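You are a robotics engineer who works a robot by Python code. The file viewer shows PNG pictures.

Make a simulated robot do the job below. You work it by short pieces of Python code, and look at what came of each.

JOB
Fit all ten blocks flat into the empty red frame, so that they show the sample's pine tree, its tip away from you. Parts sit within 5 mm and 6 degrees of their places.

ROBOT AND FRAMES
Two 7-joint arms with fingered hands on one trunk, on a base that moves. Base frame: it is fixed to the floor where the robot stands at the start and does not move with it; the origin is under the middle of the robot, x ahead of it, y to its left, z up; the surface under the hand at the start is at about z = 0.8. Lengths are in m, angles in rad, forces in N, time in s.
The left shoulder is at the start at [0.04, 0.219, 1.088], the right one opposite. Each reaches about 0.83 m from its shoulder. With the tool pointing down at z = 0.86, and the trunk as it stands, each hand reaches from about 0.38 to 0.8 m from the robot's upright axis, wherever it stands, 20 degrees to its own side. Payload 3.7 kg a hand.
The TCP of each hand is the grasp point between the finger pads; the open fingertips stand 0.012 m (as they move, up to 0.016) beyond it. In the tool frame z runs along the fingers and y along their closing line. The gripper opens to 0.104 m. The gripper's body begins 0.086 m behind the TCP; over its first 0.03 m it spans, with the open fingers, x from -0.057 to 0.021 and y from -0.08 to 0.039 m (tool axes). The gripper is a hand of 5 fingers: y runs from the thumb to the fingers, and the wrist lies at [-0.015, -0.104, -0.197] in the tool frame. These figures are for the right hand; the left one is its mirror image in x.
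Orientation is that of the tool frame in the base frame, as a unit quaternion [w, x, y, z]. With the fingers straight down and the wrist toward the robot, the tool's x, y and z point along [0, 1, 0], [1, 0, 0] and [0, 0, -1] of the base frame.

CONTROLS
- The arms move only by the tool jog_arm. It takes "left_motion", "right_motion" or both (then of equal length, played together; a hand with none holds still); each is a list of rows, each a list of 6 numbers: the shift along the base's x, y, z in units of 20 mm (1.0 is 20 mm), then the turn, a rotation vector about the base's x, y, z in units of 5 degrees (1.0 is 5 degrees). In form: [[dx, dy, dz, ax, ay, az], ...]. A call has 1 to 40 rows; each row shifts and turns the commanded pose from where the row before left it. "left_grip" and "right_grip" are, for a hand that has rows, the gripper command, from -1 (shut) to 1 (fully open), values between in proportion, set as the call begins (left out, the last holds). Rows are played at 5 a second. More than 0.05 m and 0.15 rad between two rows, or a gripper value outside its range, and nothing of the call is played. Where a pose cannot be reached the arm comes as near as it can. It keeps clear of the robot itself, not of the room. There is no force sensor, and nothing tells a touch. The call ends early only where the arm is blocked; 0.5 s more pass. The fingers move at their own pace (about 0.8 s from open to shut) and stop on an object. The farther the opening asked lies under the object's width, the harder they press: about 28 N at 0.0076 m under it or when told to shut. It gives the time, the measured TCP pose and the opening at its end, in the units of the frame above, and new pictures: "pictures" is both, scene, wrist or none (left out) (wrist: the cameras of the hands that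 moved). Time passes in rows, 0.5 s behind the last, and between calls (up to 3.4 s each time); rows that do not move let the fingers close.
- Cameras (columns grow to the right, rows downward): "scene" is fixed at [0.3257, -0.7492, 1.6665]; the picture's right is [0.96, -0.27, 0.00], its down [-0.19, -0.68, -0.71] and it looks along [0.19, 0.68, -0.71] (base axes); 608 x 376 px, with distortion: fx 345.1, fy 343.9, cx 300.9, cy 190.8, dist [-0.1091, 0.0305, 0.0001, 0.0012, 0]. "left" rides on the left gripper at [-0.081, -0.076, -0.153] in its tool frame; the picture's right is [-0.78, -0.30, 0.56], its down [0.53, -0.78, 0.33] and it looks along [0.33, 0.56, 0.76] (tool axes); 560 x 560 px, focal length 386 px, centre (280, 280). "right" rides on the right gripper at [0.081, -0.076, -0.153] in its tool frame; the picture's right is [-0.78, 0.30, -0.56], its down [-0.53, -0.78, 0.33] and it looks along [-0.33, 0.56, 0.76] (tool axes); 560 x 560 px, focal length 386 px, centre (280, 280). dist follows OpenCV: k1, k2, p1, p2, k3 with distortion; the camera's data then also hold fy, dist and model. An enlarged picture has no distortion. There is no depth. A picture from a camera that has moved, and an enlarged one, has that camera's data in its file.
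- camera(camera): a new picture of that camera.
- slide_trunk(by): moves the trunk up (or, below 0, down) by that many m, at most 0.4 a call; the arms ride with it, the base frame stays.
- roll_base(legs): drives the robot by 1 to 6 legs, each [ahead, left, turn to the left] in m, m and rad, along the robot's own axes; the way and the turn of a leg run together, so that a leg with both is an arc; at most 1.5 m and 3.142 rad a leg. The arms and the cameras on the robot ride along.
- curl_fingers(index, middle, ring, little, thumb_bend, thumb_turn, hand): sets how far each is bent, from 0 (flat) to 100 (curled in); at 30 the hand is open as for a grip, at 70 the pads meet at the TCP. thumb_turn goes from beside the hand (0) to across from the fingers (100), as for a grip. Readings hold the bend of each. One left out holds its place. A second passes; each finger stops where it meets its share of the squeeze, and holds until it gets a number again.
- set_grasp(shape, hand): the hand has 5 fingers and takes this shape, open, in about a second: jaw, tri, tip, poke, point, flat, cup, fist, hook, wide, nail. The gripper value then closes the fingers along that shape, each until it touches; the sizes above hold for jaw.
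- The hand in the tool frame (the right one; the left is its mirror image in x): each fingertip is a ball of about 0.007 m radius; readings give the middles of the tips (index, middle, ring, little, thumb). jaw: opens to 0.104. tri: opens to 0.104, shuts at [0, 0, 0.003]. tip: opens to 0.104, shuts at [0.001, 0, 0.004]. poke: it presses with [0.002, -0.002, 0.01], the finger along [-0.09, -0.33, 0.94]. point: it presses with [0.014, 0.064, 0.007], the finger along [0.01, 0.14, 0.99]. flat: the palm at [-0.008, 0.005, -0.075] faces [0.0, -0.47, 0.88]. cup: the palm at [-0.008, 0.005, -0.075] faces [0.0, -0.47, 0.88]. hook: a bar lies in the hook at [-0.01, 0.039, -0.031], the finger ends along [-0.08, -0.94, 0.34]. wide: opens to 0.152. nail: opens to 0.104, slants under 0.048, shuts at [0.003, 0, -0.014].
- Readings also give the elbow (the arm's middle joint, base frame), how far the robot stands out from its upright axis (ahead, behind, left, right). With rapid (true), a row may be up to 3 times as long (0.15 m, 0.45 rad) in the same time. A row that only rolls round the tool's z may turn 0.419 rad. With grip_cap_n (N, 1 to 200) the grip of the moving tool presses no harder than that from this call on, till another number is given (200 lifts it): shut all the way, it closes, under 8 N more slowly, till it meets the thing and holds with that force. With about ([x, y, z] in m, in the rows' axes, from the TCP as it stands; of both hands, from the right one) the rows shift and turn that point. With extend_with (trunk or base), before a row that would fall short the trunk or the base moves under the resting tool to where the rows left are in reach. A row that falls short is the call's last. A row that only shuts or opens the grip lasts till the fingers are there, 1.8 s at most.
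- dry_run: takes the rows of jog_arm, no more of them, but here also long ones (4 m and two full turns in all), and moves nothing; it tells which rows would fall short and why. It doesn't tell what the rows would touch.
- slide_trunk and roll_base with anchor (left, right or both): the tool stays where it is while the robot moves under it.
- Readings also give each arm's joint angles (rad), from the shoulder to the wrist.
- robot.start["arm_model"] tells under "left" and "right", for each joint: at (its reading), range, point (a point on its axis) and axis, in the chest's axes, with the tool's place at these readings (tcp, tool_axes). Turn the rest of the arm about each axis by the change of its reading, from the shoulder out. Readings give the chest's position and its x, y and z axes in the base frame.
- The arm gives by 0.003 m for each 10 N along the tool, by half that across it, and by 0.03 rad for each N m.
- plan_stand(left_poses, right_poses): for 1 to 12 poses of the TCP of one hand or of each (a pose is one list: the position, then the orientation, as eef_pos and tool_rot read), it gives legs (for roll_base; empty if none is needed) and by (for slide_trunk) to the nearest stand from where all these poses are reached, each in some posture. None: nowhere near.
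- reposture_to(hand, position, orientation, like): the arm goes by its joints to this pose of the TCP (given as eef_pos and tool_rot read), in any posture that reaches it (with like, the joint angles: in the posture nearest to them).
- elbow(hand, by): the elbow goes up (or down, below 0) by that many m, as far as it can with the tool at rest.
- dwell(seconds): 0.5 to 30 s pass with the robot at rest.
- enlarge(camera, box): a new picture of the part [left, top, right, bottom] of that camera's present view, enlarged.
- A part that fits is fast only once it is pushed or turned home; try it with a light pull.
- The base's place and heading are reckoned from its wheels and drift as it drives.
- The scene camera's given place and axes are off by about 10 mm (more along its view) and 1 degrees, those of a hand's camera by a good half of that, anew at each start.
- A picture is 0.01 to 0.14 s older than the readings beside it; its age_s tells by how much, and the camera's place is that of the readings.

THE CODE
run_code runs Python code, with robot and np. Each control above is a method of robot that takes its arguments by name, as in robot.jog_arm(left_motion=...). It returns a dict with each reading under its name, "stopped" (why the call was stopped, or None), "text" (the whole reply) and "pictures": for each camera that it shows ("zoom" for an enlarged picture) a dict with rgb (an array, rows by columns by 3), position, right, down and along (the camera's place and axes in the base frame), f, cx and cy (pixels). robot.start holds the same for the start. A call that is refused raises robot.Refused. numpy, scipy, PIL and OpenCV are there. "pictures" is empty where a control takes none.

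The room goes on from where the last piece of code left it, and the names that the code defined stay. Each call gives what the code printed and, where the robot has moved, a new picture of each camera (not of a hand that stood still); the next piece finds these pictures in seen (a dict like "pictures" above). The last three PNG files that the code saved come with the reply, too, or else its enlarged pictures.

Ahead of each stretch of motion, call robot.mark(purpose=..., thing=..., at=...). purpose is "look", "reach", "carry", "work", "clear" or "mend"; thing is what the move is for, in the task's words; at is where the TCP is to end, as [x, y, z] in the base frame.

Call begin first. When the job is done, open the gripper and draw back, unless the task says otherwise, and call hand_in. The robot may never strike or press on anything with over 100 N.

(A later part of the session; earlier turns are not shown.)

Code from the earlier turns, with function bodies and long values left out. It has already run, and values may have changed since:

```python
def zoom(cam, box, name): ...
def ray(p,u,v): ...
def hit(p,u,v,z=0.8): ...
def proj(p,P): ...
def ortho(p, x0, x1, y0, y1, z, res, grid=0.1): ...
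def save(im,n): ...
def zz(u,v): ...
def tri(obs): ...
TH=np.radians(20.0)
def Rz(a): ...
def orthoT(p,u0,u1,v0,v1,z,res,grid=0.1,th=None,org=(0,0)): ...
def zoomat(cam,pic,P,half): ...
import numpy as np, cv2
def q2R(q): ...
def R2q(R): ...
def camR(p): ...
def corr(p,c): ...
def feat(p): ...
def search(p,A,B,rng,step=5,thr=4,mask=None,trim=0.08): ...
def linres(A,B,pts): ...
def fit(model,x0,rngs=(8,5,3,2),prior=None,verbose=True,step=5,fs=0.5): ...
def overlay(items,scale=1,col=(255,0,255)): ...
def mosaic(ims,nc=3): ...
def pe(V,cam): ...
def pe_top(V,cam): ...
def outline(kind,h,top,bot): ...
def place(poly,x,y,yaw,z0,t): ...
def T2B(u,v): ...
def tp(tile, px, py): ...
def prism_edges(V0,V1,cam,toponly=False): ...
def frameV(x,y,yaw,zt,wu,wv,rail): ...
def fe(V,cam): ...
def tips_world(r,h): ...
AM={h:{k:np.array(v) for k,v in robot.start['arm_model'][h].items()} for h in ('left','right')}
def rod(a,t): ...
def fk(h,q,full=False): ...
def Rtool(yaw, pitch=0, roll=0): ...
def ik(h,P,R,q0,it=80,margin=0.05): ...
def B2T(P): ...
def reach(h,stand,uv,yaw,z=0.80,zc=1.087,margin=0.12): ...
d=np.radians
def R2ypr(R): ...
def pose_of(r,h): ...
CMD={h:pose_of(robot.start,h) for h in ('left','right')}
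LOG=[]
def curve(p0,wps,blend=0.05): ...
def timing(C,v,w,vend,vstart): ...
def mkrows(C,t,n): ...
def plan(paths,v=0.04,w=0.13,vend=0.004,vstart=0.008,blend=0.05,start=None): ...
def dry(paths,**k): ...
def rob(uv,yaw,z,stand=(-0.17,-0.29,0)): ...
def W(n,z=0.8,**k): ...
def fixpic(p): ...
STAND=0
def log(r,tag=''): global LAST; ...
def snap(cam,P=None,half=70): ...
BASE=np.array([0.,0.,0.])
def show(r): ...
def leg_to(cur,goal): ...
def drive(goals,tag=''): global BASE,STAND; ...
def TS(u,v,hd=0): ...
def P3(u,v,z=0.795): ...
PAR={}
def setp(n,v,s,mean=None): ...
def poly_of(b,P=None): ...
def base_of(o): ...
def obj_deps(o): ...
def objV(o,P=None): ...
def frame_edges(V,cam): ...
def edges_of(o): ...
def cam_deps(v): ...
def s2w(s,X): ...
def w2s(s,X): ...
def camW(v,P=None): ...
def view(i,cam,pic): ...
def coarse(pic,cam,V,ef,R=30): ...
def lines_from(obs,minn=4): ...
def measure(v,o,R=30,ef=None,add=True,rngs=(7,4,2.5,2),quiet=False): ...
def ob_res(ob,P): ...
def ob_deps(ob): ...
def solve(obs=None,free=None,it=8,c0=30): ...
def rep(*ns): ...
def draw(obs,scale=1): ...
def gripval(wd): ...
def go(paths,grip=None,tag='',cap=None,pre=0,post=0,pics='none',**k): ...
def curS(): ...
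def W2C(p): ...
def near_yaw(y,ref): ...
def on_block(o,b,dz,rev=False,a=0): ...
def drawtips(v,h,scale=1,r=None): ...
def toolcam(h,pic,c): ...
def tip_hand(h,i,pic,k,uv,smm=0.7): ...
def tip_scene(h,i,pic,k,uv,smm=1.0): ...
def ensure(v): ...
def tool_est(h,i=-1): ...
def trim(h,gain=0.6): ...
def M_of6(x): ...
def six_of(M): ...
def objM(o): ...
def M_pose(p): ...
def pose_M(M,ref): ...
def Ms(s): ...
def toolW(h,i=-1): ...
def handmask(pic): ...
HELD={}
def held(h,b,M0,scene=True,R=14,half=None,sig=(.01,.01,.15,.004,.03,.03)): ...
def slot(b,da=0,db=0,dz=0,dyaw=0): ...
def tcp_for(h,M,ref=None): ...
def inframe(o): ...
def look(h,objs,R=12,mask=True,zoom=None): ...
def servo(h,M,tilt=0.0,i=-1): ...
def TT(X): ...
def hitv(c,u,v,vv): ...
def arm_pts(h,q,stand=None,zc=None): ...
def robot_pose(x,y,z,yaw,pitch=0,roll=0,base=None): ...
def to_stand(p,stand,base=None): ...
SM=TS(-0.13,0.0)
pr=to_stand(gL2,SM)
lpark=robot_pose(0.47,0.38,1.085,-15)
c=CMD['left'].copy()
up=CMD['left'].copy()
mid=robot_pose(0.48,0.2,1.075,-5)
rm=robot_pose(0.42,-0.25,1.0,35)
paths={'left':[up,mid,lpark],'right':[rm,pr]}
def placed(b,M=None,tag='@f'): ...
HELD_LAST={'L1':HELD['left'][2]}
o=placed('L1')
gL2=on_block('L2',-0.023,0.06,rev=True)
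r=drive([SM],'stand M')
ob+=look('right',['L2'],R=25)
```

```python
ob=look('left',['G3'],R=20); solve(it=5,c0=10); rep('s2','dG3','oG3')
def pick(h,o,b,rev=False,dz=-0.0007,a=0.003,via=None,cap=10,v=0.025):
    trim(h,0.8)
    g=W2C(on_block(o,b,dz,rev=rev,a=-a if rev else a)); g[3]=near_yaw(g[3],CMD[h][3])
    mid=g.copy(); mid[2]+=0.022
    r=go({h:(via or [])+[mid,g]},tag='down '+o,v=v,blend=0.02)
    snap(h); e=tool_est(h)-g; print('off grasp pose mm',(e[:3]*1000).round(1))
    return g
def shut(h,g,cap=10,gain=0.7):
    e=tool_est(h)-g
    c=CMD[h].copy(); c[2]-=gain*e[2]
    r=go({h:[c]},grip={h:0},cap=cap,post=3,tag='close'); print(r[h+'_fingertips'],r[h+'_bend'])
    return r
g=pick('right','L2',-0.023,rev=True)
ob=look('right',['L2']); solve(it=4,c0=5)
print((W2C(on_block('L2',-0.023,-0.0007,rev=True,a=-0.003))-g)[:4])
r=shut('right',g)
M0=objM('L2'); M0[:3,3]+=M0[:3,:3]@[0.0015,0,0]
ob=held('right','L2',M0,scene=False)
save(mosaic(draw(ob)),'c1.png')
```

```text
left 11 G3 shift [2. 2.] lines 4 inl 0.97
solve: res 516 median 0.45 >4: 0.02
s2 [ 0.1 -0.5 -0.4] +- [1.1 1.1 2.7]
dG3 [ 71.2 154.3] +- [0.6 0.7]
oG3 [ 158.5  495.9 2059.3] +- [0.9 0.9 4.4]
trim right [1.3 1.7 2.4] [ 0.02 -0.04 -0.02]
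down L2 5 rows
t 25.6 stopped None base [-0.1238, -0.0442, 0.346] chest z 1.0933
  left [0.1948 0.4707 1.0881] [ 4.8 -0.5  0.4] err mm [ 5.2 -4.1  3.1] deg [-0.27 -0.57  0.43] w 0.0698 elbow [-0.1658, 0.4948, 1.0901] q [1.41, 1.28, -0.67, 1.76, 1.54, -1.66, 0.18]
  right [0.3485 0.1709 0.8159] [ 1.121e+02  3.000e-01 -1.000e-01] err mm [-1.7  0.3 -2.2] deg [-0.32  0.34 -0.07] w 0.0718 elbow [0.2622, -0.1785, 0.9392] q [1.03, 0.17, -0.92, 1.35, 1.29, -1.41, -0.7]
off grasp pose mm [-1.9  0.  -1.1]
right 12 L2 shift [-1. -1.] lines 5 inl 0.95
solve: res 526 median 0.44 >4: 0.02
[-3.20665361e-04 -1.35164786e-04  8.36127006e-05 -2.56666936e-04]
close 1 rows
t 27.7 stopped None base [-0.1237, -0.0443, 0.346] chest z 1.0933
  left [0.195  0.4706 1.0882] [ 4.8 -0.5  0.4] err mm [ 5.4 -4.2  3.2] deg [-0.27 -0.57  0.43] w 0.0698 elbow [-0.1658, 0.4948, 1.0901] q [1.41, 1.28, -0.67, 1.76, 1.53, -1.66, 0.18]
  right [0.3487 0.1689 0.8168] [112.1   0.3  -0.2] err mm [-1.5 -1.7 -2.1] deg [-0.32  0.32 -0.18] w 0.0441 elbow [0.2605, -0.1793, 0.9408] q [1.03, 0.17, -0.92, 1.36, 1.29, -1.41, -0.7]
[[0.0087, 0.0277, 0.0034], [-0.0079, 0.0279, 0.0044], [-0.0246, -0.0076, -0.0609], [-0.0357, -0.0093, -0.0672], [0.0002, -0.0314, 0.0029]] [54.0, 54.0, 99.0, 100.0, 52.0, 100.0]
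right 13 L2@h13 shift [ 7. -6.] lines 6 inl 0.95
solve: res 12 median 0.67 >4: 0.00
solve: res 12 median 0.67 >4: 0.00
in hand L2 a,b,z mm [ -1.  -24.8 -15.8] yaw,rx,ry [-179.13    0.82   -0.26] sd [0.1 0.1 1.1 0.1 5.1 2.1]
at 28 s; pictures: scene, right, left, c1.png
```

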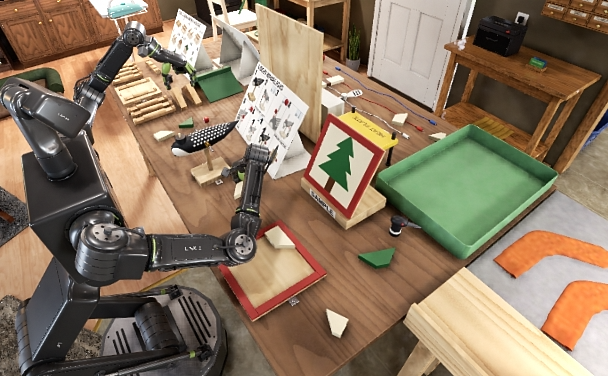

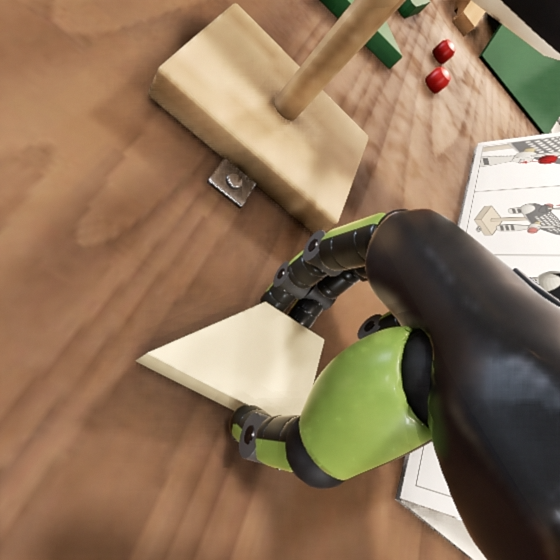

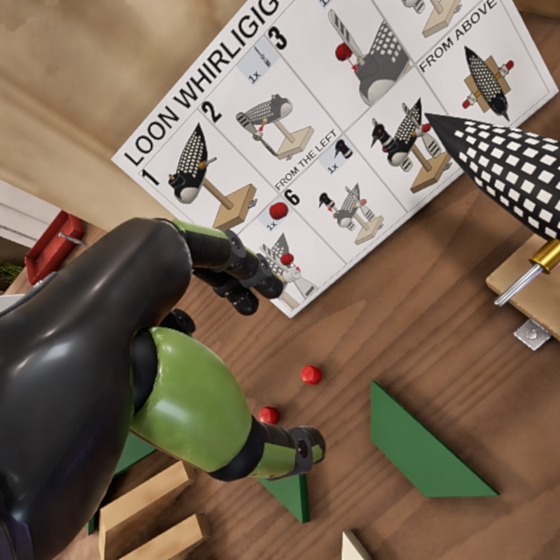

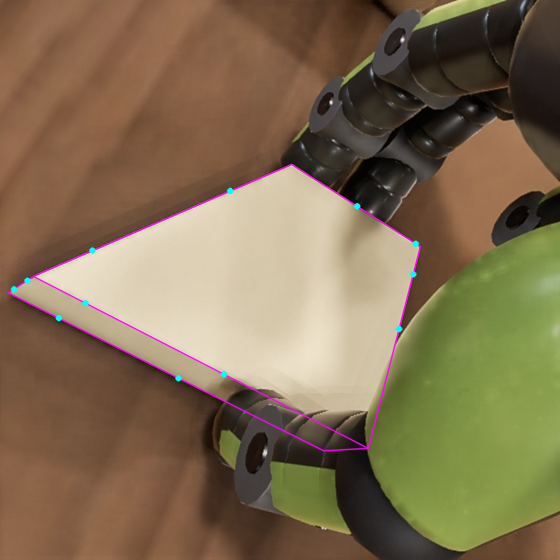

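```python
def flat(p): p=p.copy(); p[4:]=0; return p
g=flat(tcp_for('right',slot('L2',-0.002,0.0,0.026),ref=d(200))); print(g, np.degrees(g[3]))
up=flat(CMD['right']); up[2]+=0.045; ab=g.copy(); ab[2]=0.875
paths={'right':[up,ab,g]}
rr=dry(paths,blend=0.03)
if 'every row' in rr['text']:
    robot.mark(purpose='carry',thing='cream block for the left of the second row',at=[float(g[0]),float(g[1]),float(g[2]-0.013)])
    r=go(paths,tag='carry L2',blend=0.03)
```

```text
[ 0.36184276 -0.10151387  0.85207117  3.47176805  0.          0.        ] 198.9176566635301
17 rows: every row is in reach
right fingertips at the last pose, as now bent (base frame): [[0.337, -0.12, 0.846], [0.331, -0.103, 0.846], [0.359, -0.076, 0.911], [0.357, -0.066, 0.918], [0.39, -0.092, 0.847]]
carry L2 17 rows
t 31.5 stopped None base [-0.1238, -0.0443, 0.346] chest z 1.0943
  left [0.1951 0.4708 1.0883] [ 4.9 -0.6  0.3] err mm [ 5.5 -4.   3.3] deg [-0.11 -0.58  0.26] w 0.0698 elbow [-0.165, 0.4911, 1.0899] q [1.4, 1.28, -0.67, 1.76, 1.54, -1.65, 0.17]
  right [ 0.36   -0.1017  0.8498] [-1.612e+02  6.000e-01 -1.000e-01] err mm [-1.8 -0.2 -2.3] deg [-0.11  0.64 -0.11] w 0.044 elbow [0.2964, -0.3109, 1.073] q [1.5, 0.65, -1.57, 1.5, 2.01, -1.94, -2.19]
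at 32 s; pictures: scene, right
```

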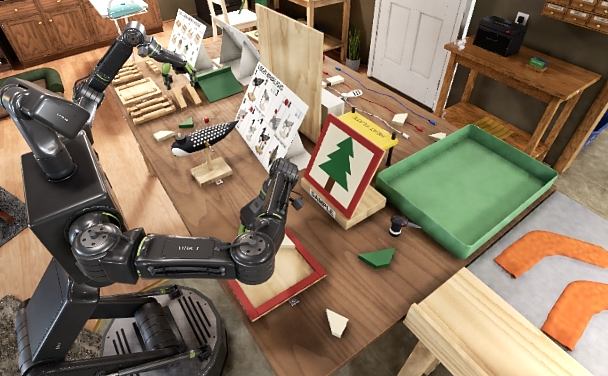

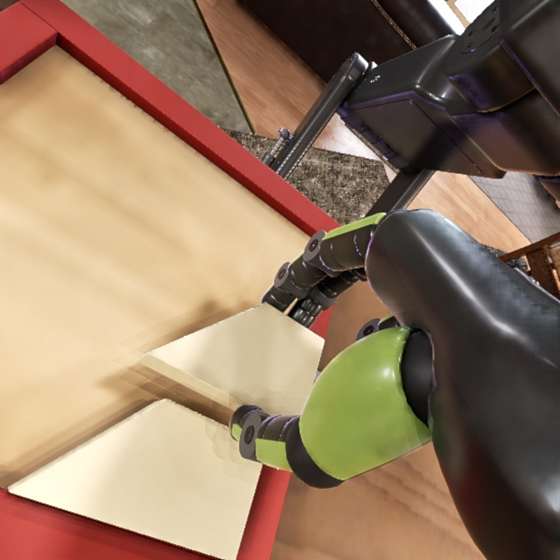

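```python
def fresh():
    e=LOG[-1]; LOG.append(dict(r=e['r'],cmd={h:CMD[h].copy() for h in CMD},stand=STAND,tag='fresh',pics={}))
def occl(pic,cam,objs,grow=4):
    m=np.zeros(pic['rgb'].shape[:2],np.uint8)
    for V in objs:
        uv=proj(cam,V)
        if ((V-cam['position'])@cam['along']).min()>0.02: cv2.fillConvexPoly(m,cv2.convexHull(np.round(uv).astype(np.int32)),1)
    return cv2.dilate(m,np.ones((2*grow+1,2*grow+1),np.uint8))>0
def heldV(h):
    V=place(poly_of(HELD[h][0]),0,0,0,0,PAR['ht'][1]); M=toolW(h)@HELD[h][1]; return V@M[:3,:3].T+M[:3,3]
INF=['L1@f']
def look2(h,objs,R=10,hold=None,zoom=None):
    pic=snap(h) if zoom is None else snap(h,*zoom)
    handmask(pic); v=view(-1,h,pic); cam=camW(v); m0=pic['mask'].copy()
    if hold: m0|=occl(pic,cam,[heldV(hold)])
    out=[]
    for o in objs:
        pic['mask']=m0|occl(pic,cam,[objV(k) for k in INF],2) if o=='F' else m0
        out.append(measure(v,o,R=R,ef=pe_top if '@f' in o else None))
    pic['mask']=m0
    return out
fresh()
ob=look2('right',['F','L1@f'],hold='right'); solve(it=5,c0=8)
ob+=held('right','L2',toolW('right')@HELD['right'][1],scene=False)
solve(it=4,c0=5); rep('cright','s2','zt','ht','fd')
inframe('L1@f'); inframe(HELD['right'][2]); print(tool_est('right')-CMD['right'])
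save(mosaic(draw(ob,1.5)),'c1.png')
```

```text
right 15 F shift [-1.  2.] lines 6 inl 0.99
right 15 L1@f shift [-3.  6.] lines 4 inl 0.96
solve: res 558 median 0.45 >4: 0.02
right 15 L2@h15 shift [ 2. -1.] lines 6 inl 0.96
solve: res 12 median 0.31 >4: 0.00
solve: res 12 median 0.31 >4: 0.00
in hand L2 a,b,z mm [ -0.6 -25.7 -16.4] yaw,rx,ry [-179.41    1.36   -0.26] sd [0.1 0.1 1.2 0.1 6.  2.1]
solve: res 570 median 0.44 >4: 0.02
cright [  2.5  -2.8   2.6  -2.9   2.9 -10.9] +- [0.4 0.4 0.7 1.2 1.2 1.3]
s2 [-0.2 -0.5 -1.2] +- [0.6 0.8 1.6]
zt [801.4] +- [0.6]
ht [49.3 17. ] +- [0.1 0.1]
fd [201.2 201.1  21.5   8.1  17. ] +- [0.2 0.2 0.  0.1 0.1]
L1@f off centred place: da 0.8 db 0.5 dz 0.0 mm, yaw 0.62, tilt 0.00 0.00
L2@h15 off centred place: da -5.6 db 0.8 dz 23.9 mm, yaw -0.55, tilt 1.32 0.45
[-0.00147647 -0.00011905 -0.00183841 -0.00240663  0.01194064 -0.00055037]
at 32 s; pictures: c1.png
```

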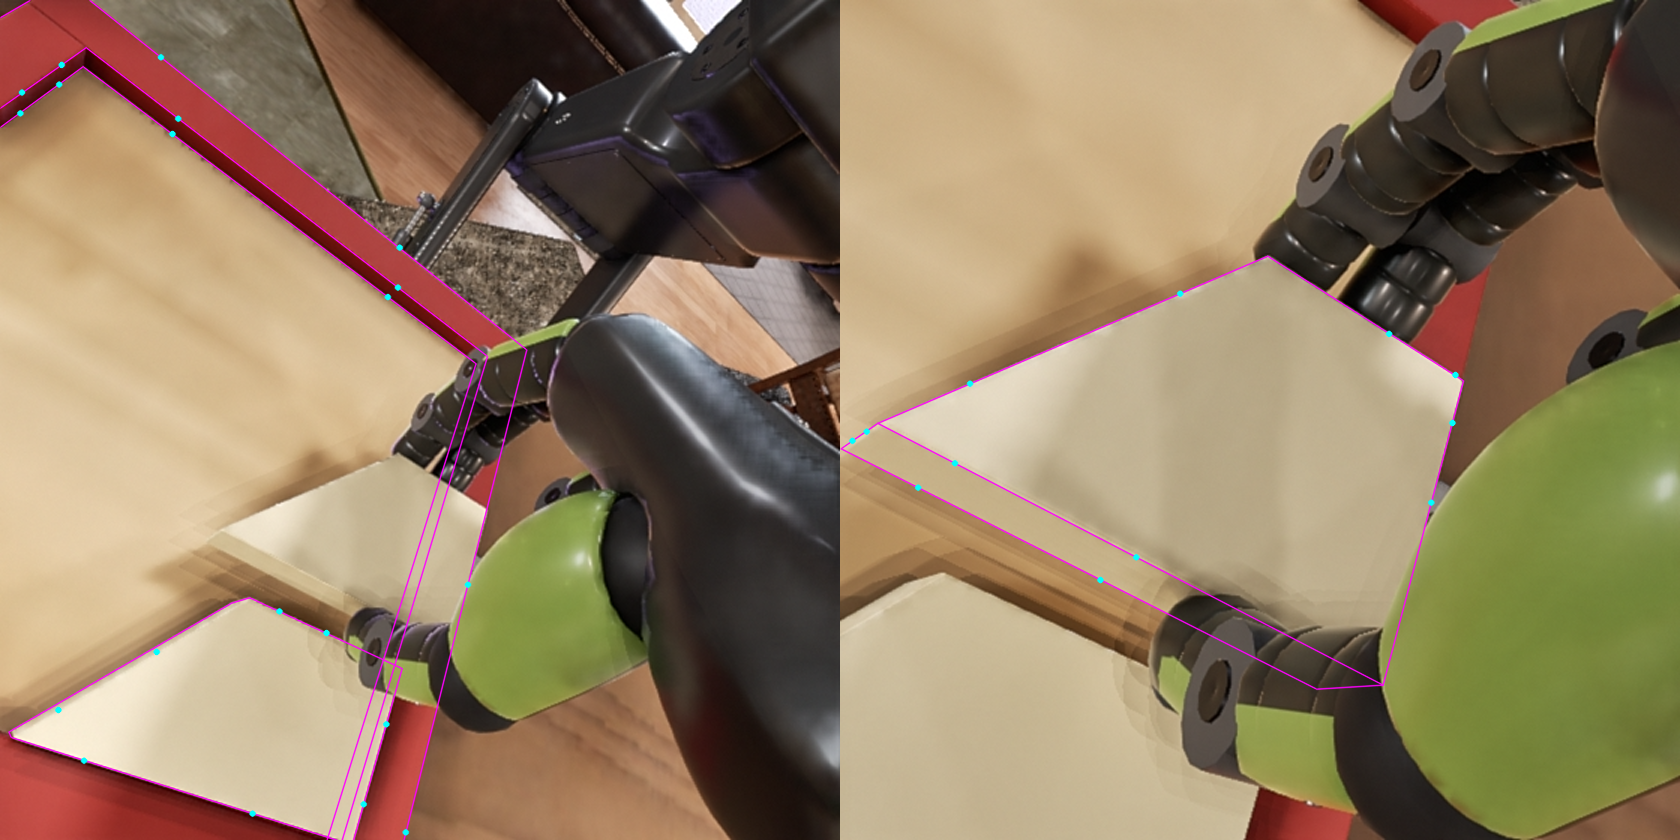

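```python
w1=servo('right',slot('L2',-0.002,0.0002,0.0128),0.5); w2=servo('right',slot('L2',0.0002,0.0002,0.0123),0.5)
r=go({'right':[w1,w2]},tag='lower L2',v=0.008,vend=0.002,vstart=0.004,blend=0.002,post=1)
def check(h,objs,scene=False,zoom=None):
    ob=look2(h,objs,hold=h,zoom=zoom); solve(it=4,c0=6)
    ob+=held(h,HELD[h][0],toolW(h)@HELD[h][1],scene=scene)
    inframe(HELD[h][2]); print('tool err',((tool_est(h)-CMD[h])*1000).round(1))
    save(mosaic(draw(ob,1.3)),'c1.png'); return ob
ob=check('right',['F','L1@f']); inframe('L1@f'); print(r['right_fingertips'])
```

```text
lower L2 3 rows
t 32.8 stopped None base [-0.1237, -0.0443, 0.346] chest z 1.0953
  left [0.1948 0.4704 1.0886] [ 4.9 -0.6  0.3] err mm [ 5.2 -4.4  3.6] deg [-0.11 -0.58  0.26] w 0.0698 elbow [-0.167, 0.4933, 1.0918] q [1.4, 1.29, -0.67, 1.76, 1.54, -1.65, 0.18]
  right [ 0.3657 -0.1     0.8394] [-1.608e+02  1.000e-01  2.000e-01] err mm [-1.6 -0.1 -1. ] deg [-0.25  0.35 -0.43] w 0.044 elbow [0.2969, -0.3087, 1.0866] q [1.56, 0.63, -1.69, 1.47, 2.04, -1.87, -2.25]
right 16 F shift [0. 1.] lines 6 inl 0.99
right 16 L1@f shift [-3.  2.] lines 3 inl 1.00
solve: res 588 median 0.44 >4: 0.02
right 16 L2@h16 shift [1. 0.] lines 5 inl 0.94
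solve: res 10 median 0.56 >4: 0.00
solve: res 10 median 0.56 >4: 0.00
in hand L2 a,b,z mm [ -0.3 -26.2 -16.8] yaw,rx,ry [-179.47    1.95   -0.25] sd [0.2 0.2 1.3 0.1 6.9 2.2]
L2@h16 off centred place: da 0.0 db 0.8 dz 12.7 mm, yaw 0.01, tilt 1.56 0.04
tool err [-1.  -0.3 -0.5 -4.2  6.7 -7.2]
L1@f off centred place: da 0.8 db 0.5 dz 0.0 mm, yaw 0.57, tilt 0.00 0.00
[[0.0087, 0.0277, 0.0034], [-0.0079, 0.0279, 0.0044], [-0.0247, -0.0051, -0.0655], [-0.0372, -0.0057, -0.0692], [0.0002, -0.0314, 0.0029]]
at 33 s; pictures: scene, right, c1.png
```

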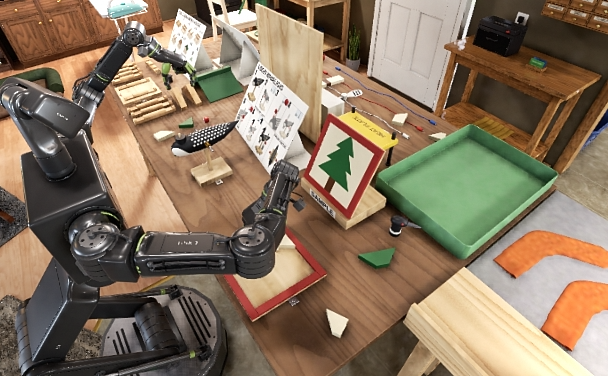

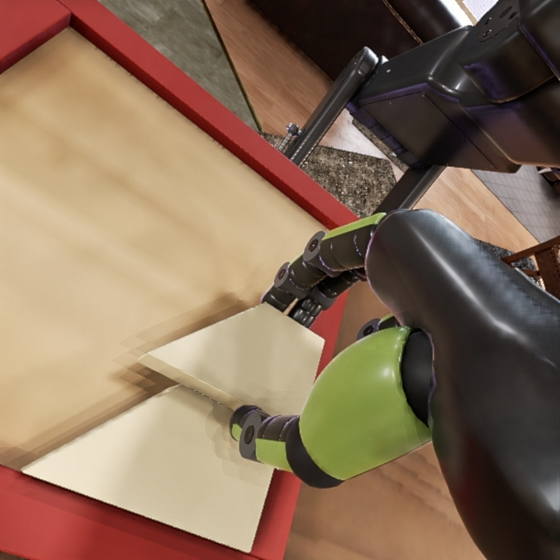

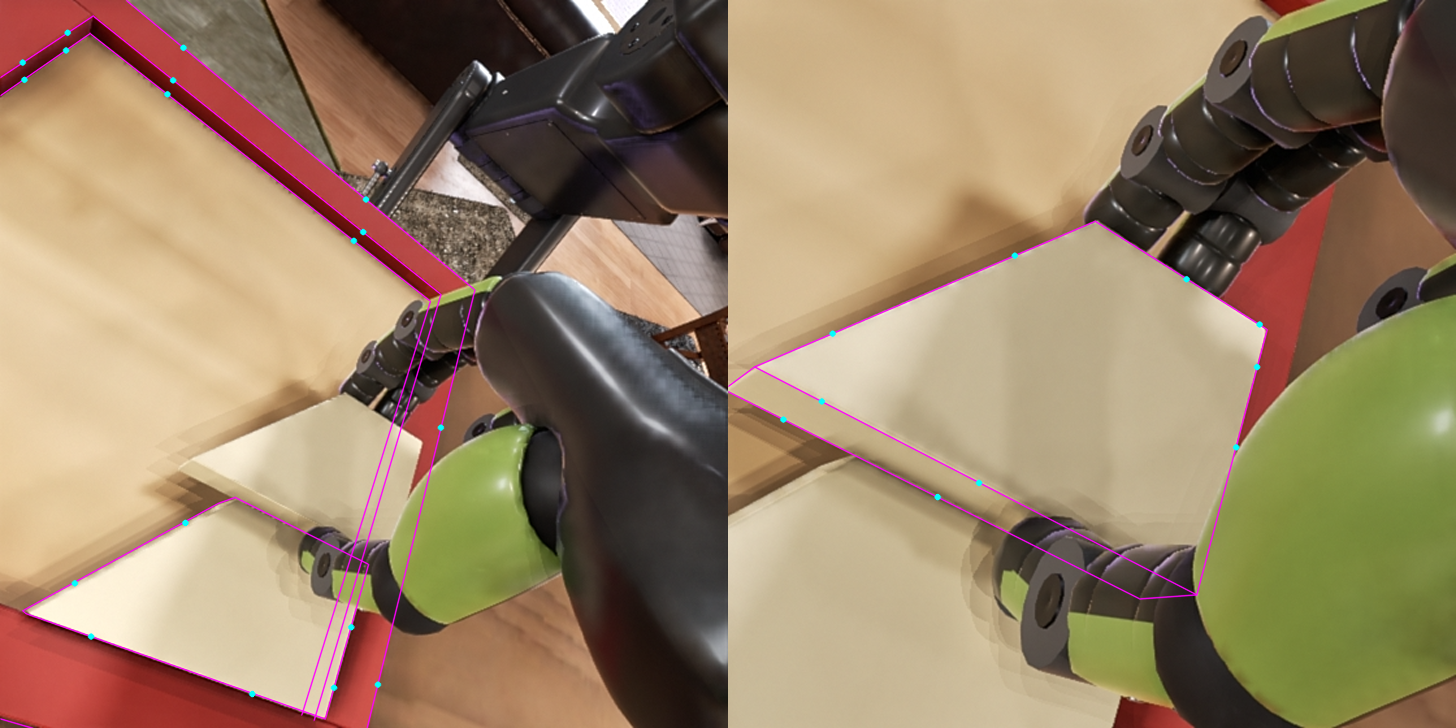

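```python
def release(h,wd=0.064,dz=-0.0007,scene=True,also=()):
    b=HELD[h][0]; HELD_LAST[b]=HELD[h][2]
    c=CMD[h].copy(); c[2]+=dz
    r=go({h:[c]},grip={h:wd},post=1,tag='release '+b); HELD.pop(h)
    o=placed(b); INF.append(o)
    ob=look2(h,['F']+list(also)+[o],R=8)
    solve(it=5,c0=8)
    for k in INF: inframe(k)
    save(mosaic(draw(ob,1.5)+[cv2.resize(snap(h)['rgb'],None,fx=1.5,fy=1.5,interpolation=cv2.INTER_CUBIC)]),'c1.png'); return ob
robot.mark(purpose='clear',thing='cream block at the left of the second row',at=[float(x) for x in CMD['right'][:3]+[0,0,0.05]])
ob=release('right',also=['L1@f'])
```

```text
release L2 1 rows
t 34.8 stopped None base [-0.1238, -0.0443, 0.346] chest z 1.0969
  left [0.1949 0.4704 1.0886] [ 4.8 -0.6  0.3] err mm [ 5.3 -4.4  3.6] deg [-0.27 -0.58  0.26] w 0.0698 elbow [-0.1704, 0.4924, 1.0914] q [1.39, 1.29, -0.67, 1.76, 1.54, -1.64, 0.18]
  right [ 0.3662 -0.1001  0.839 ] [-160.8    0.2    0.3] err mm [-1.1 -0.2 -0.7] deg [-0.25  0.44 -0.36] w 0.0637 elbow [0.2956, -0.3056, 1.0912] q [1.57, 0.63, -1.72, 1.46, 2.05, -1.85, -2.26]
right 17 F shift [0. 0.] lines 8 inl 0.99
right 17 L1@f shift [-1.  1.] lines 4 inl 0.97
right 17 L2@f shift [-3. -3.] lines 4 inl 1.00
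solve: res 630 median 0.47 >4: 0.02
L1@f off centred place: da 0.9 db 0.5 dz 0.0 mm, yaw 0.41, tilt 0.00 0.00
L2@f off centred place: da -1.4 db -1.8 dz 0.0 mm, yaw 2.04, tilt 0.00 0.00
at 35 s; pictures: scene, right, c1.png
```

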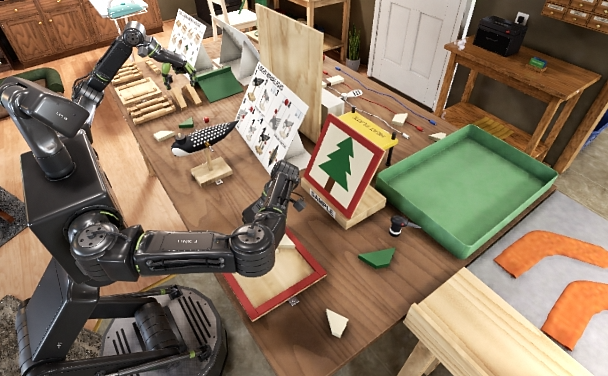

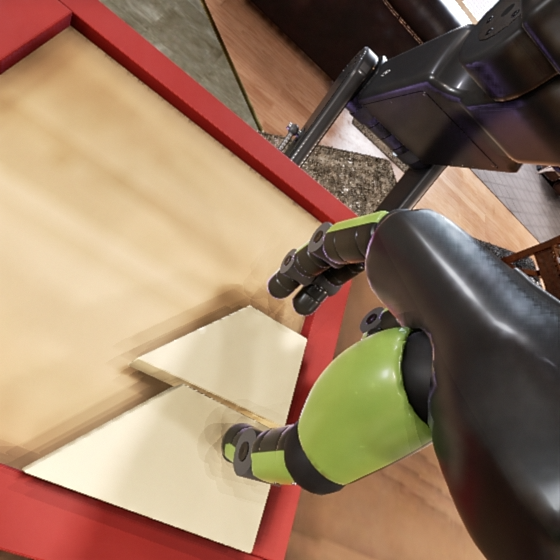

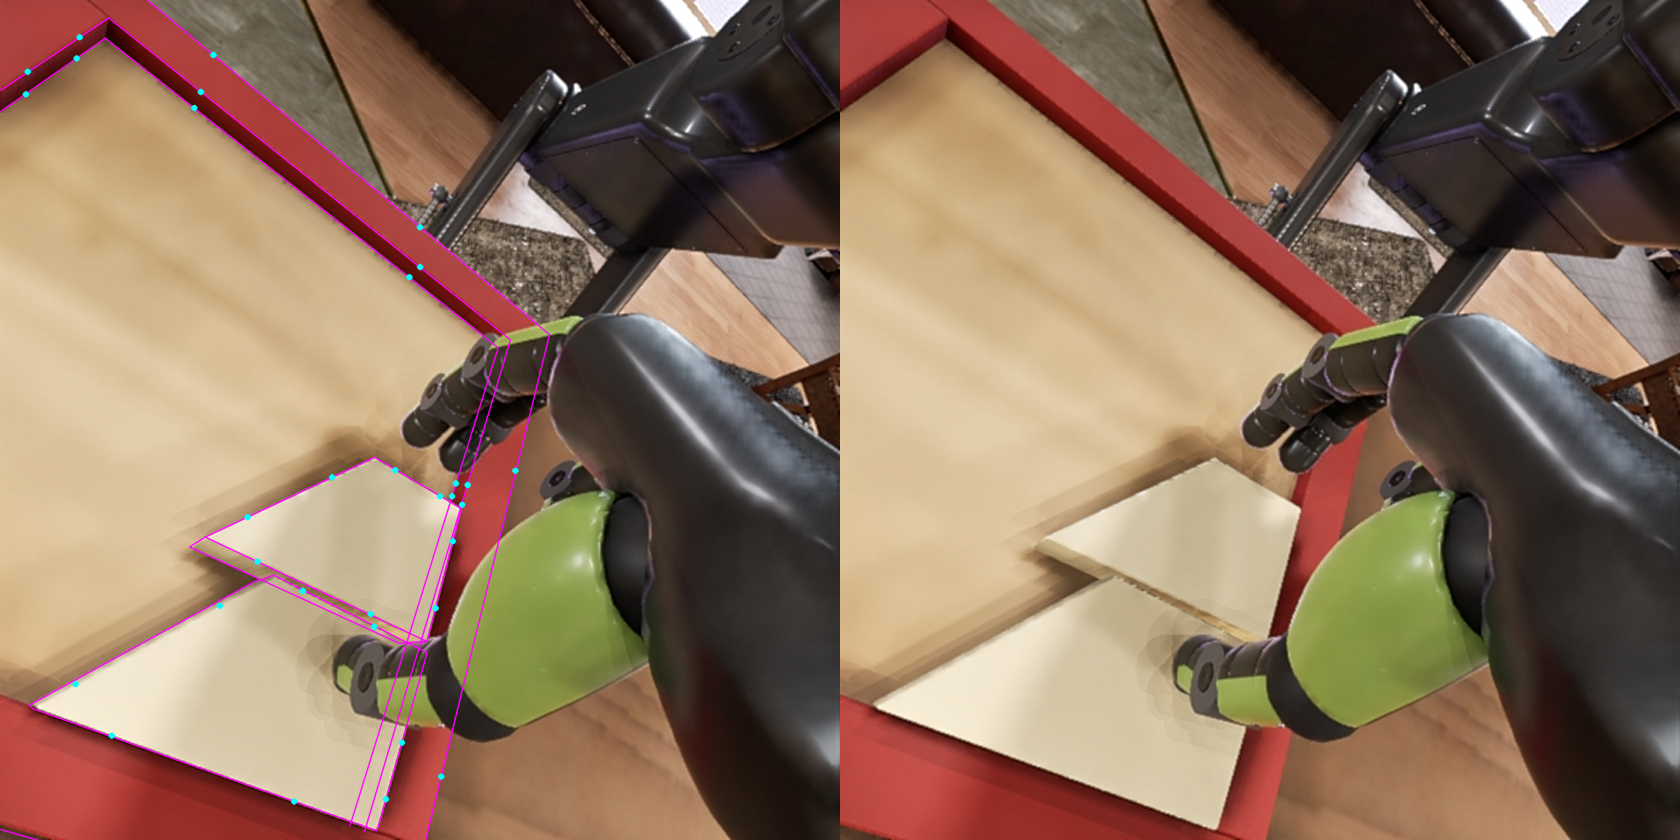

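```python
SB=TS(-0.2,0.60)
for h in CMD: trim(h,0.9)
gT=on_block('T',0,0.06); gR2=on_block('R2',0.026,0.06,rev=True)
gT[3]=near_yaw(gT[3],0); gR2[3]=near_yaw(gR2[3],2)
def segdist(a,b,c,e):
    t=np.linspace(0,1,30)[:,None]; A=a+(b-a)*t; C=c+(e-c)*t; return np.linalg.norm(A[:,None]-C[None],axis=-1).min()
LOON=[(np.array([0.24,0.19,0.965]),np.array([0.45,0.19,0.975]),0.033),(np.array([0.325,0.105,0.962]),np.array([0.327,0.272,0.96]),0.004),(np.array([0.25,0.185,0.97]),np.array([0.25,0.185,1.015]),0.018)]
def clear_loon(h,q,stand,zc=1.095):
    p=arm_pts(h,q,stand,zc); sh=TT(Rz(stand[2])@AM[h]['point'][1]+[stand[0],stand[1],zc])
    segs=[(sh,p['elbow'],0.06),(p['elbow'],p['wrist'],0.055),(p['w7'],p['tcp'],0.05),(p['cam'],p['cam'],0.035)]
    return [round(min(segdist(a,b,c,e)-r-rr for c,e,rr in LOON),3) for a,b,r in segs],p['elbow'].round(2)
def ikW(h,p,stand,q,zc=1.095):
    P=Rz(-stand[2])@(p[:3]-[stand[0],stand[1],0])-[0,0,zc]
    return ik(h,P,Rtool(p[3]-stand[2],p[4],p[5]),q,150)
qr=np.array([1.03,0.17,-0.92,1.35,1.29,-1.41,-0.7])
for dz in (0,-0.06,0.2):
    q,e,_=ikW('right',gR2+[0,0,dz,0,0,0],SB,qr); print(e,q.round(2),clear_loon('right',q,SB))
rpark=robot_pose(0.43,-0.27,1.09,75)
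up=flat(CMD['right']); up[2]+=0.06
lpre=to_stand(gT,SB); lhi=lpre.copy(); lhi[2]=1.0
print(lpre)
r=dry({'right':[up,rpark]})
r=dry({'right':[up,rpark,rpark,rpark],'left':[lhi,lpre,lpre+[0,0,-0.06,0,0,0]]})
r=dry({'right':[up,rpark,to_stand(gR2,SB),to_stand(gR2,SB)+[0,0,-0.06,0,0,0]]})
```

```text
trim left [ 5.3 -4.4  3.6] [-0.27 -0.58  0.26]
trim right [-1.  -0.5 -0.2] [-0.25  0.4  -0.34]
1.9277062310381127e-05 [ 0.99  0.46 -0.78  1.67  1.51 -1.59 -0.73] ([np.float64(0.07), np.float64(0.063), np.float64(0.167), np.float64(0.209)], array([0.09, 0.25, 0.95]))
1.215113069913129e-05 [ 0.89  0.47 -0.83  1.63  1.45 -1.49 -0.82] ([np.float64(0.089), np.float64(0.071), np.float64(0.156), np.float64(0.199)], array([0.07, 0.25, 0.92]))
9.122450360596404e-06 [ 1.41  0.33 -0.64  1.49  1.7  -1.88 -0.51] ([np.float64(0.077), np.float64(0.082), np.float64(0.252), np.float64(0.301)], array([0.14, 0.29, 1.06]))
[ 0.43783212  0.11092323  0.87831046 -0.85943039  0.          0.        ]
19 rows: every row is in reach
right fingertips at the last pose, as now bent (base frame): [[0.36, -0.112, 1.084], [0.377, -0.111, 1.084], [0.399, -0.155, 1.144], [0.41, -0.156, 1.15], [0.376, -0.19, 1.086]]
19 rows: every row is in reach
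left fingertips at the last pose, as now bent (base frame): [[0.454, 0.076, 0.813], [0.468, 0.088, 0.813], [0.449, 0.135, 0.872], [0.455, 0.144, 0.879], [0.407, 0.145, 0.814]]
right fingertips at the last pose, as now bent (base frame): [[0.361, -0.113, 1.084], [0.377, -0.112, 1.084], [0.399, -0.156, 1.143], [0.41, -0.157, 1.149], [0.377, -0.191, 1.086]]
27 rows: every row is in reach
right fingertips at the last pose, as now bent (base frame): [[0.29, 0.084, 0.813], [0.305, 0.092, 0.813], [0.341, 0.06, 0.872], [0.352, 0.063, 0.878], [0.334, 0.018, 0.815]]
at 35 s; pictures: scene
```

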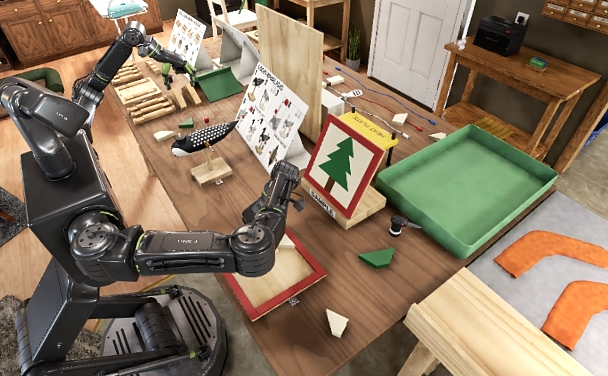

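```python
r=go({'right':[up,rpark]},grip={'right':0.072},tag='right up')
print(clear_loon('right',r['right_joint angles'],TS(-0.16,0.45)), clear_loon('right',r['right_joint angles'],TS(-0.17,0.55)))
assert r['right_elbow'][2]>0.95
print([min(clear_loon('right',r['right_joint angles'],SM+(SB-SM)*t)[0]) for t in np.linspace(0,1,9)])
```

```text
right up 19 rows
t 38.9 stopped None base [-0.1238, -0.0442, 0.346] chest z 1.0896
  left [0.1941 0.469  1.091 ] [ 4.9 -0.7  0.6] err mm [-0.3 -1.8  2.8] deg [ 0.14 -0.21  0.36] w 0.0698 elbow [-0.1614, 0.4925, 1.0899] q [1.42, 1.27, -0.68, 1.74, 1.53, -1.66, 0.16]
  right [ 0.3742 -0.1512  1.0876] [95.  -0.3  0. ] err mm [ 1.2 -0.5 -2.4] deg [ 0.05 -0.34  0.02] w 0.0708 elbow [0.2039, -0.4575, 1.1731] q [2.18, 1.13, -1.65, 1.72, 2.27, -1.46, -0.61]
([np.float64(0.265), np.float64(0.226), np.float64(0.027), np.float64(0.218)], array([ 0.01, -0.05,  1.18])) ([np.float64(0.248), np.float64(0.202), np.float64(0.081), np.float64(0.227)], array([-0.  ,  0.05,  1.18]))
[np.float64(0.334), np.float64(0.268), np.float64(0.208), np.float64(0.157), np.float64(0.097), np.float64(0.045), np.float64(0.031), np.float64(0.067), np.float64(0.127)]
at 39 s; pictures: scene, right
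```

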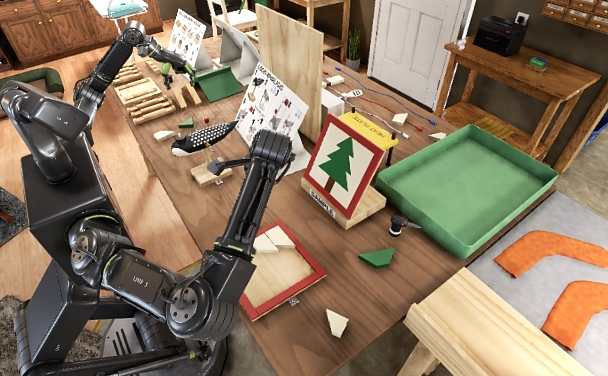

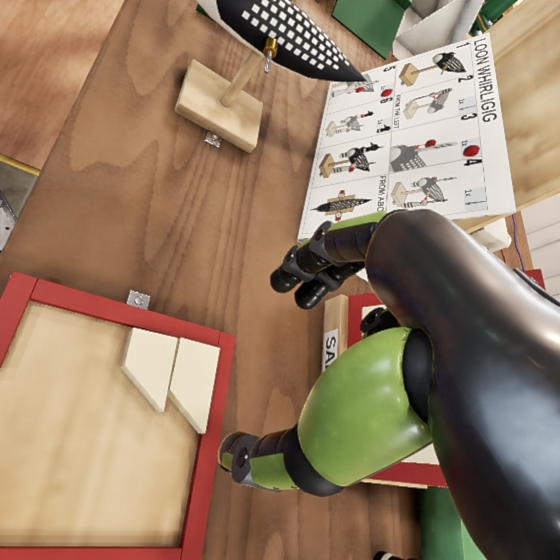

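```python
ob=look2('right',['F','L1@f','L2@f']); solve(it=4,c0=6)
for k in INF: inframe(k)
robot.mark(purpose='reach',thing='green triangle for the tip',at=[float(gT[0]),float(gT[1]),0.818])
r=drive([SB],'stand B')
lhi=gT.copy(); lhi[2]=0.96
rhi=robot_pose(0.43,-0.27,1.09,75)
r=go({'left':[lhi,gT]},grip={'left':0.074},tag='pre T')
```

```text
right 18 F shift [0. 0.] lines 6 inl 1.00
right 18 L1@f shift [1. 0.] lines 4 inl 1.00
right 18 L2@f shift [1. 0.] lines 4 inl 1.00
solve: res 658 median 0.49 >4: 0.02
L1@f off centred place: da 1.0 db 0.5 dz 0.0 mm, yaw 0.35, tilt 0.00 0.00
L2@f off centred place: da -1.3 db -1.7 dz 0.0 mm, yaw 1.98, tilt 0.00 0.00
goal [-0.3932  0.4954  0.3491]
t 42.8 stopped None base [-0.3911, 0.4946, 0.356] chest z 1.0876
  left [-0.0782  1.0118  1.0861] [ 5.4 -0.3  0.3] err mm [-1.3  0.1 -2.1] deg [0.22 0.19 0.1 ] w 0.0698 elbow [-0.3982, 1.03, 1.0878] q [1.46, 1.17, -0.72, 1.68, 1.46, -1.69, 0.18]
  right [0.1088 0.3917 1.087 ] [95.7 -0.3  0.1] err mm [ 2.8  0.3 -3. ] deg [ 0.33 -0.34  0.13] w 0.0709 elbow [-0.051, 0.0881, 1.1699] q [2.12, 1.1, -1.66, 1.6, 2.28, -1.48, -0.71]
pre T 17 rows
t 47.3 stopped None base [-0.3911, 0.4946, 0.356] chest z 1.0881
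  left [0.1655 0.6493 0.8767] [-49.3   0.    0.1] err mm [-2.6 -1.1 -1.6] deg [-0.05  0.04  0.11] w 0.0759 elbow [-0.158, 0.8521, 1.0059] q [1.27, 0.17, -1.05, 1.14, 1.33, -1.24, -0.4]
  right [0.1073 0.3902 1.087 ] [95.7 -0.2  0.1] err mm [ 1.3 -1.2 -3. ] deg [ 0.33 -0.22  0.13] w 0.0709 elbow [-0.0523, 0.0878, 1.1719] q [2.12, 1.11, -1.67, 1.61, 2.28, -1.48, -0.7]
at 47 s; pictures: scene, right, left
```

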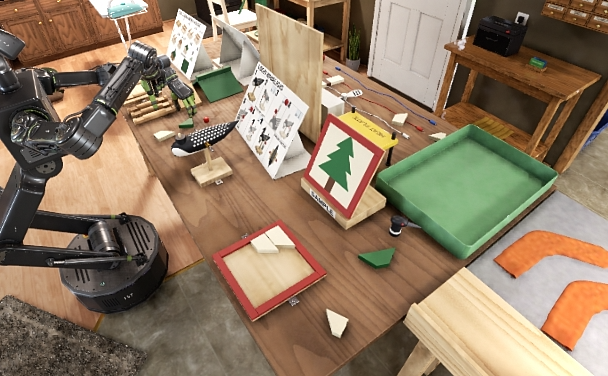

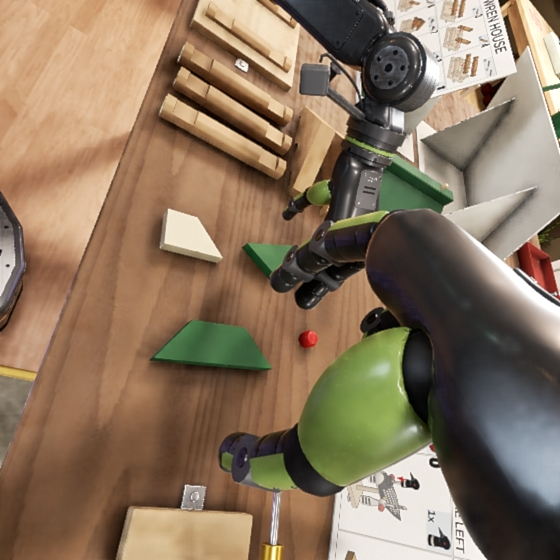

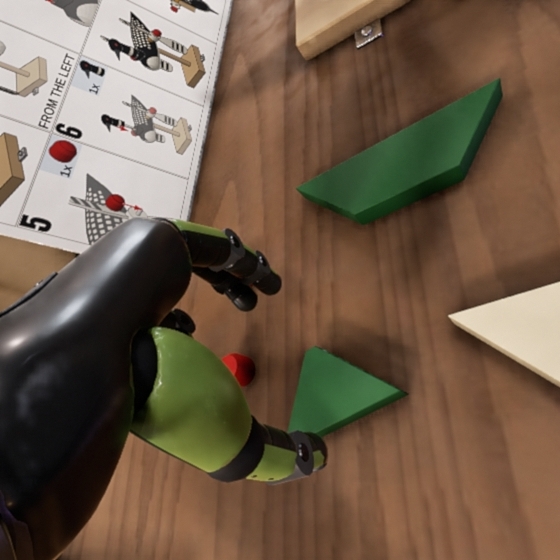

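```python
fresh()
ob=look2('left',['T','G3','R2'],R=25)+look2('right',['G3','R2'],R=20)
solve(it=7); rep('s3','cleft','cright','dT','dG3','dC2','zt','ht')
ob+=look2('left',['T'],R=10,zoom=(w2s(curS(),objV('T').mean(0)),90))
solve(it=4,c0=6); rep('s3','dT','oT')
print(W2C(on_block('T',0,0.06))-CMD['left'])
save(mosaic(draw(ob,1.1)),'c1.png')
```

```text
left 21 T shift [-3.  5.] lines 4 inl 0.98
left 21 G3 shift [-3.  3.] lines 6 inl 0.99
left 21 R2 shift [-4.  4.] lines 2 inl 1.00
right 21 G3 shift [ 1. -2.] lines 5 inl 0.99
right 21 R2 shift [ 1. -1.] lines 6 inl 1.00
solve: res 704 median 0.50 >4: 0.02
s3 [-6.2 -2.7 -8. ] +- [1.5 0.9 2.1]
cleft [-1.2 -4.4 -9.1  4.3 10.1 -9.7] +- [0.4 0.4 0.6 1.1 1.1 1.1]
cright [  2.9  -2.5   2.6  -2.    1.7 -11.2] +- [0.3 0.3 0.6 1.  0.9 1.1]
dT [ 6.  82.3] +- [0.4 0.3]
dG3 [ 70.8 154.2] +- [0.4 0.4]
dC2 [78.9 39.7] +- [0.1 0.1]
zt [801.5] +- [0.6]
ht [49.2 17. ] +- [0.1 0. ]
left 21 T shift [ 1. -1.] lines 5 inl 0.98
solve: res 714 median 0.51 >4: 0.02
s3 [-6.7 -2.8 -9. ] +- [1.5 0.9 2. ]
dT [ 7.4 82.1] +- [0.2 0.2]
oT [ 167.7  650.  -863.9] +- [0.9 0.9 1.8]
[0.00038317 0.00400266 0.00026646 0.00452183 0.         0.        ]
at 47 s; pictures: c1.png
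```

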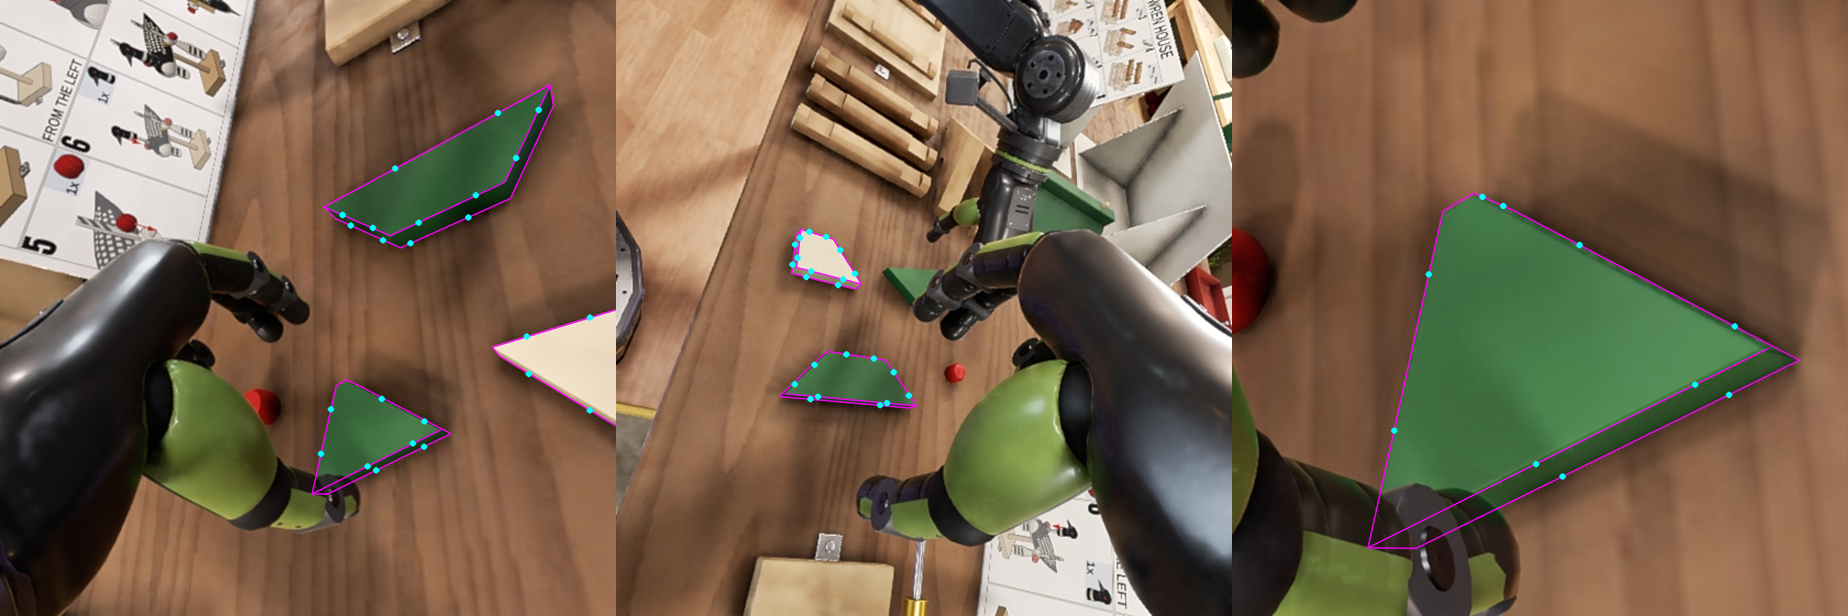

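```python
g=pick('left','T',0,a=0.001)
ob=look2('left',['T','G3']); solve(it=4,c0=5)
want=W2C(on_block('T',0,-0.0007,a=0.001)); now=pose_M(np.linalg.inv(Ms(curS()))@toolW('left'),g[3])
e=Rz(-g[3])@(now-want)[:3]; print('tool minus wanted (a,b,z) mm',(e*1000).round(1),np.degrees(now[3:]-want[3:]).round(2))
```

```text
trim left [-2.2 -0.9 -1.5] [-0.03  0.08  0.11]
down T 5 rows
t 48.6 stopped None base [-0.3911, 0.4946, 0.356] chest z 1.0881
  left [0.1705 0.6533 0.8174] [-48.7  -0.1   0. ] err mm [ 1.4 -0.3 -0.5] deg [ 0.31 -0.11  0.04] w 0.0759 elbow [-0.1626, 0.8458, 0.978] q [1.18, 0.16, -1.06, 1.08, 1.29, -1.16, -0.47]
  right [0.1074 0.3902 1.0869] [95.7 -0.2  0.1] err mm [ 1.4 -1.2 -3.1] deg [ 0.33 -0.22  0.13] w 0.0709 elbow [-0.0523, 0.0878, 1.1719] q [2.12, 1.11, -1.67, 1.61, 2.28, -1.48, -0.7]
off grasp pose mm [ 1.  -0.3 -0.1]
left 22 T shift [ 0. -3.] lines 4 inl 0.99
left 22 G3 shift [ 1. -4.] lines 5 inl 1.00
solve: res 732 median 0.50 >4: 0.02
tool minus wanted (a,b,z) mm [-0.1  1.5 -0.4] [ 0.39 -0.13  0.16]
at 49 s; pictures: scene, left
```

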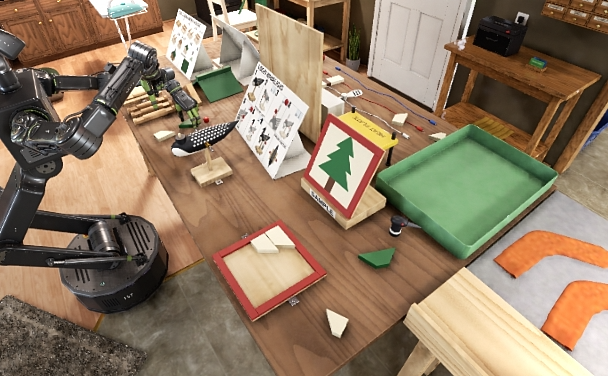

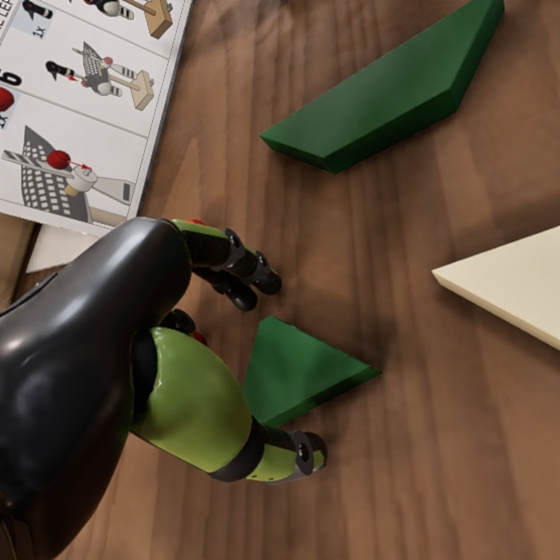

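```python
def close_on(h,want,cap=10,gain=1.0,post=3):
    now=pose_M(np.linalg.inv(Ms(curS()))@toolW(h),CMD[h][3]); want=want.copy(); want[3]=near_yaw(want[3],now[3])
    print('tool minus wanted (a,b,z) mm',(Rz(-now[3])@(now-want)[:3]*1000).round(1),np.degrees(now[3:]-want[3:]).round(2))
    c=CMD[h].copy(); c[:4]+=gain*(want-now)[:4]
    r=go({h:[c]},grip={h:0},cap=cap,post=post,tag='close'); print(r[h+'_fingertips'],r[h+'_bend']); return r
r=close_on('left',want,cap=8,post=4)
M0=objM('T'); M0[:3,3]+=M0[:3,:3]@[-0.002,0,0]
ob=held('left','T',M0,scene=False)
save(mosaic(draw(ob)+[ob[0]['v']['pic']['rgb']]),'c1.png')
```

```text
tool minus wanted (a,b,z) mm [-0.1  1.5 -0.4] [ 0.39 -0.13  0.16]
close 1 rows
t 50.1 stopped None base [-0.3911, 0.4946, 0.356] chest z 1.0881
  left [0.1693 0.6528 0.8178] [-49.4  -0.2   0.1] err mm [ 1.3  0.2 -0.5] deg [-0.03 -0.21  0.08] w 0.0436 elbow [-0.1626, 0.8458, 0.978] q [1.18, 0.16, -1.06, 1.08, 1.3, -1.16, -0.48]
  right [0.1074 0.3902 1.087 ] [95.7 -0.2  0.1] err mm [ 1.4 -1.2 -3. ] deg [ 0.33 -0.22  0.13] w 0.0709 elbow [-0.0523, 0.0878, 1.1719] q [2.12, 1.11, -1.67, 1.61, 2.28, -1.48, -0.7]
[[-0.009, 0.0287, 0.0043], [0.0092, 0.0249, 0.0039], [0.0251, -0.0077, -0.0546], [0.0357, -0.0091, -0.0624], [0.0009, -0.0332, 0.0034]] [54.0, 56.0, 95.0, 96.0, 52.0, 100.0]
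left 23 T@h23 shift [-2. -8.] lines 4 inl 0.99
solve: res 8 median 0.11 >4: 0.00
solve: res 8 median 0.11 >4: 0.00
in hand T a,b,z mm [ -1.2  -0.8 -16.4] yaw,rx,ry [-1.89  0.74  0.  ] sd [0.2 0.1 1.9 0.2 8.8 2.2]
at 50 s; pictures: scene, left, c1.png
```

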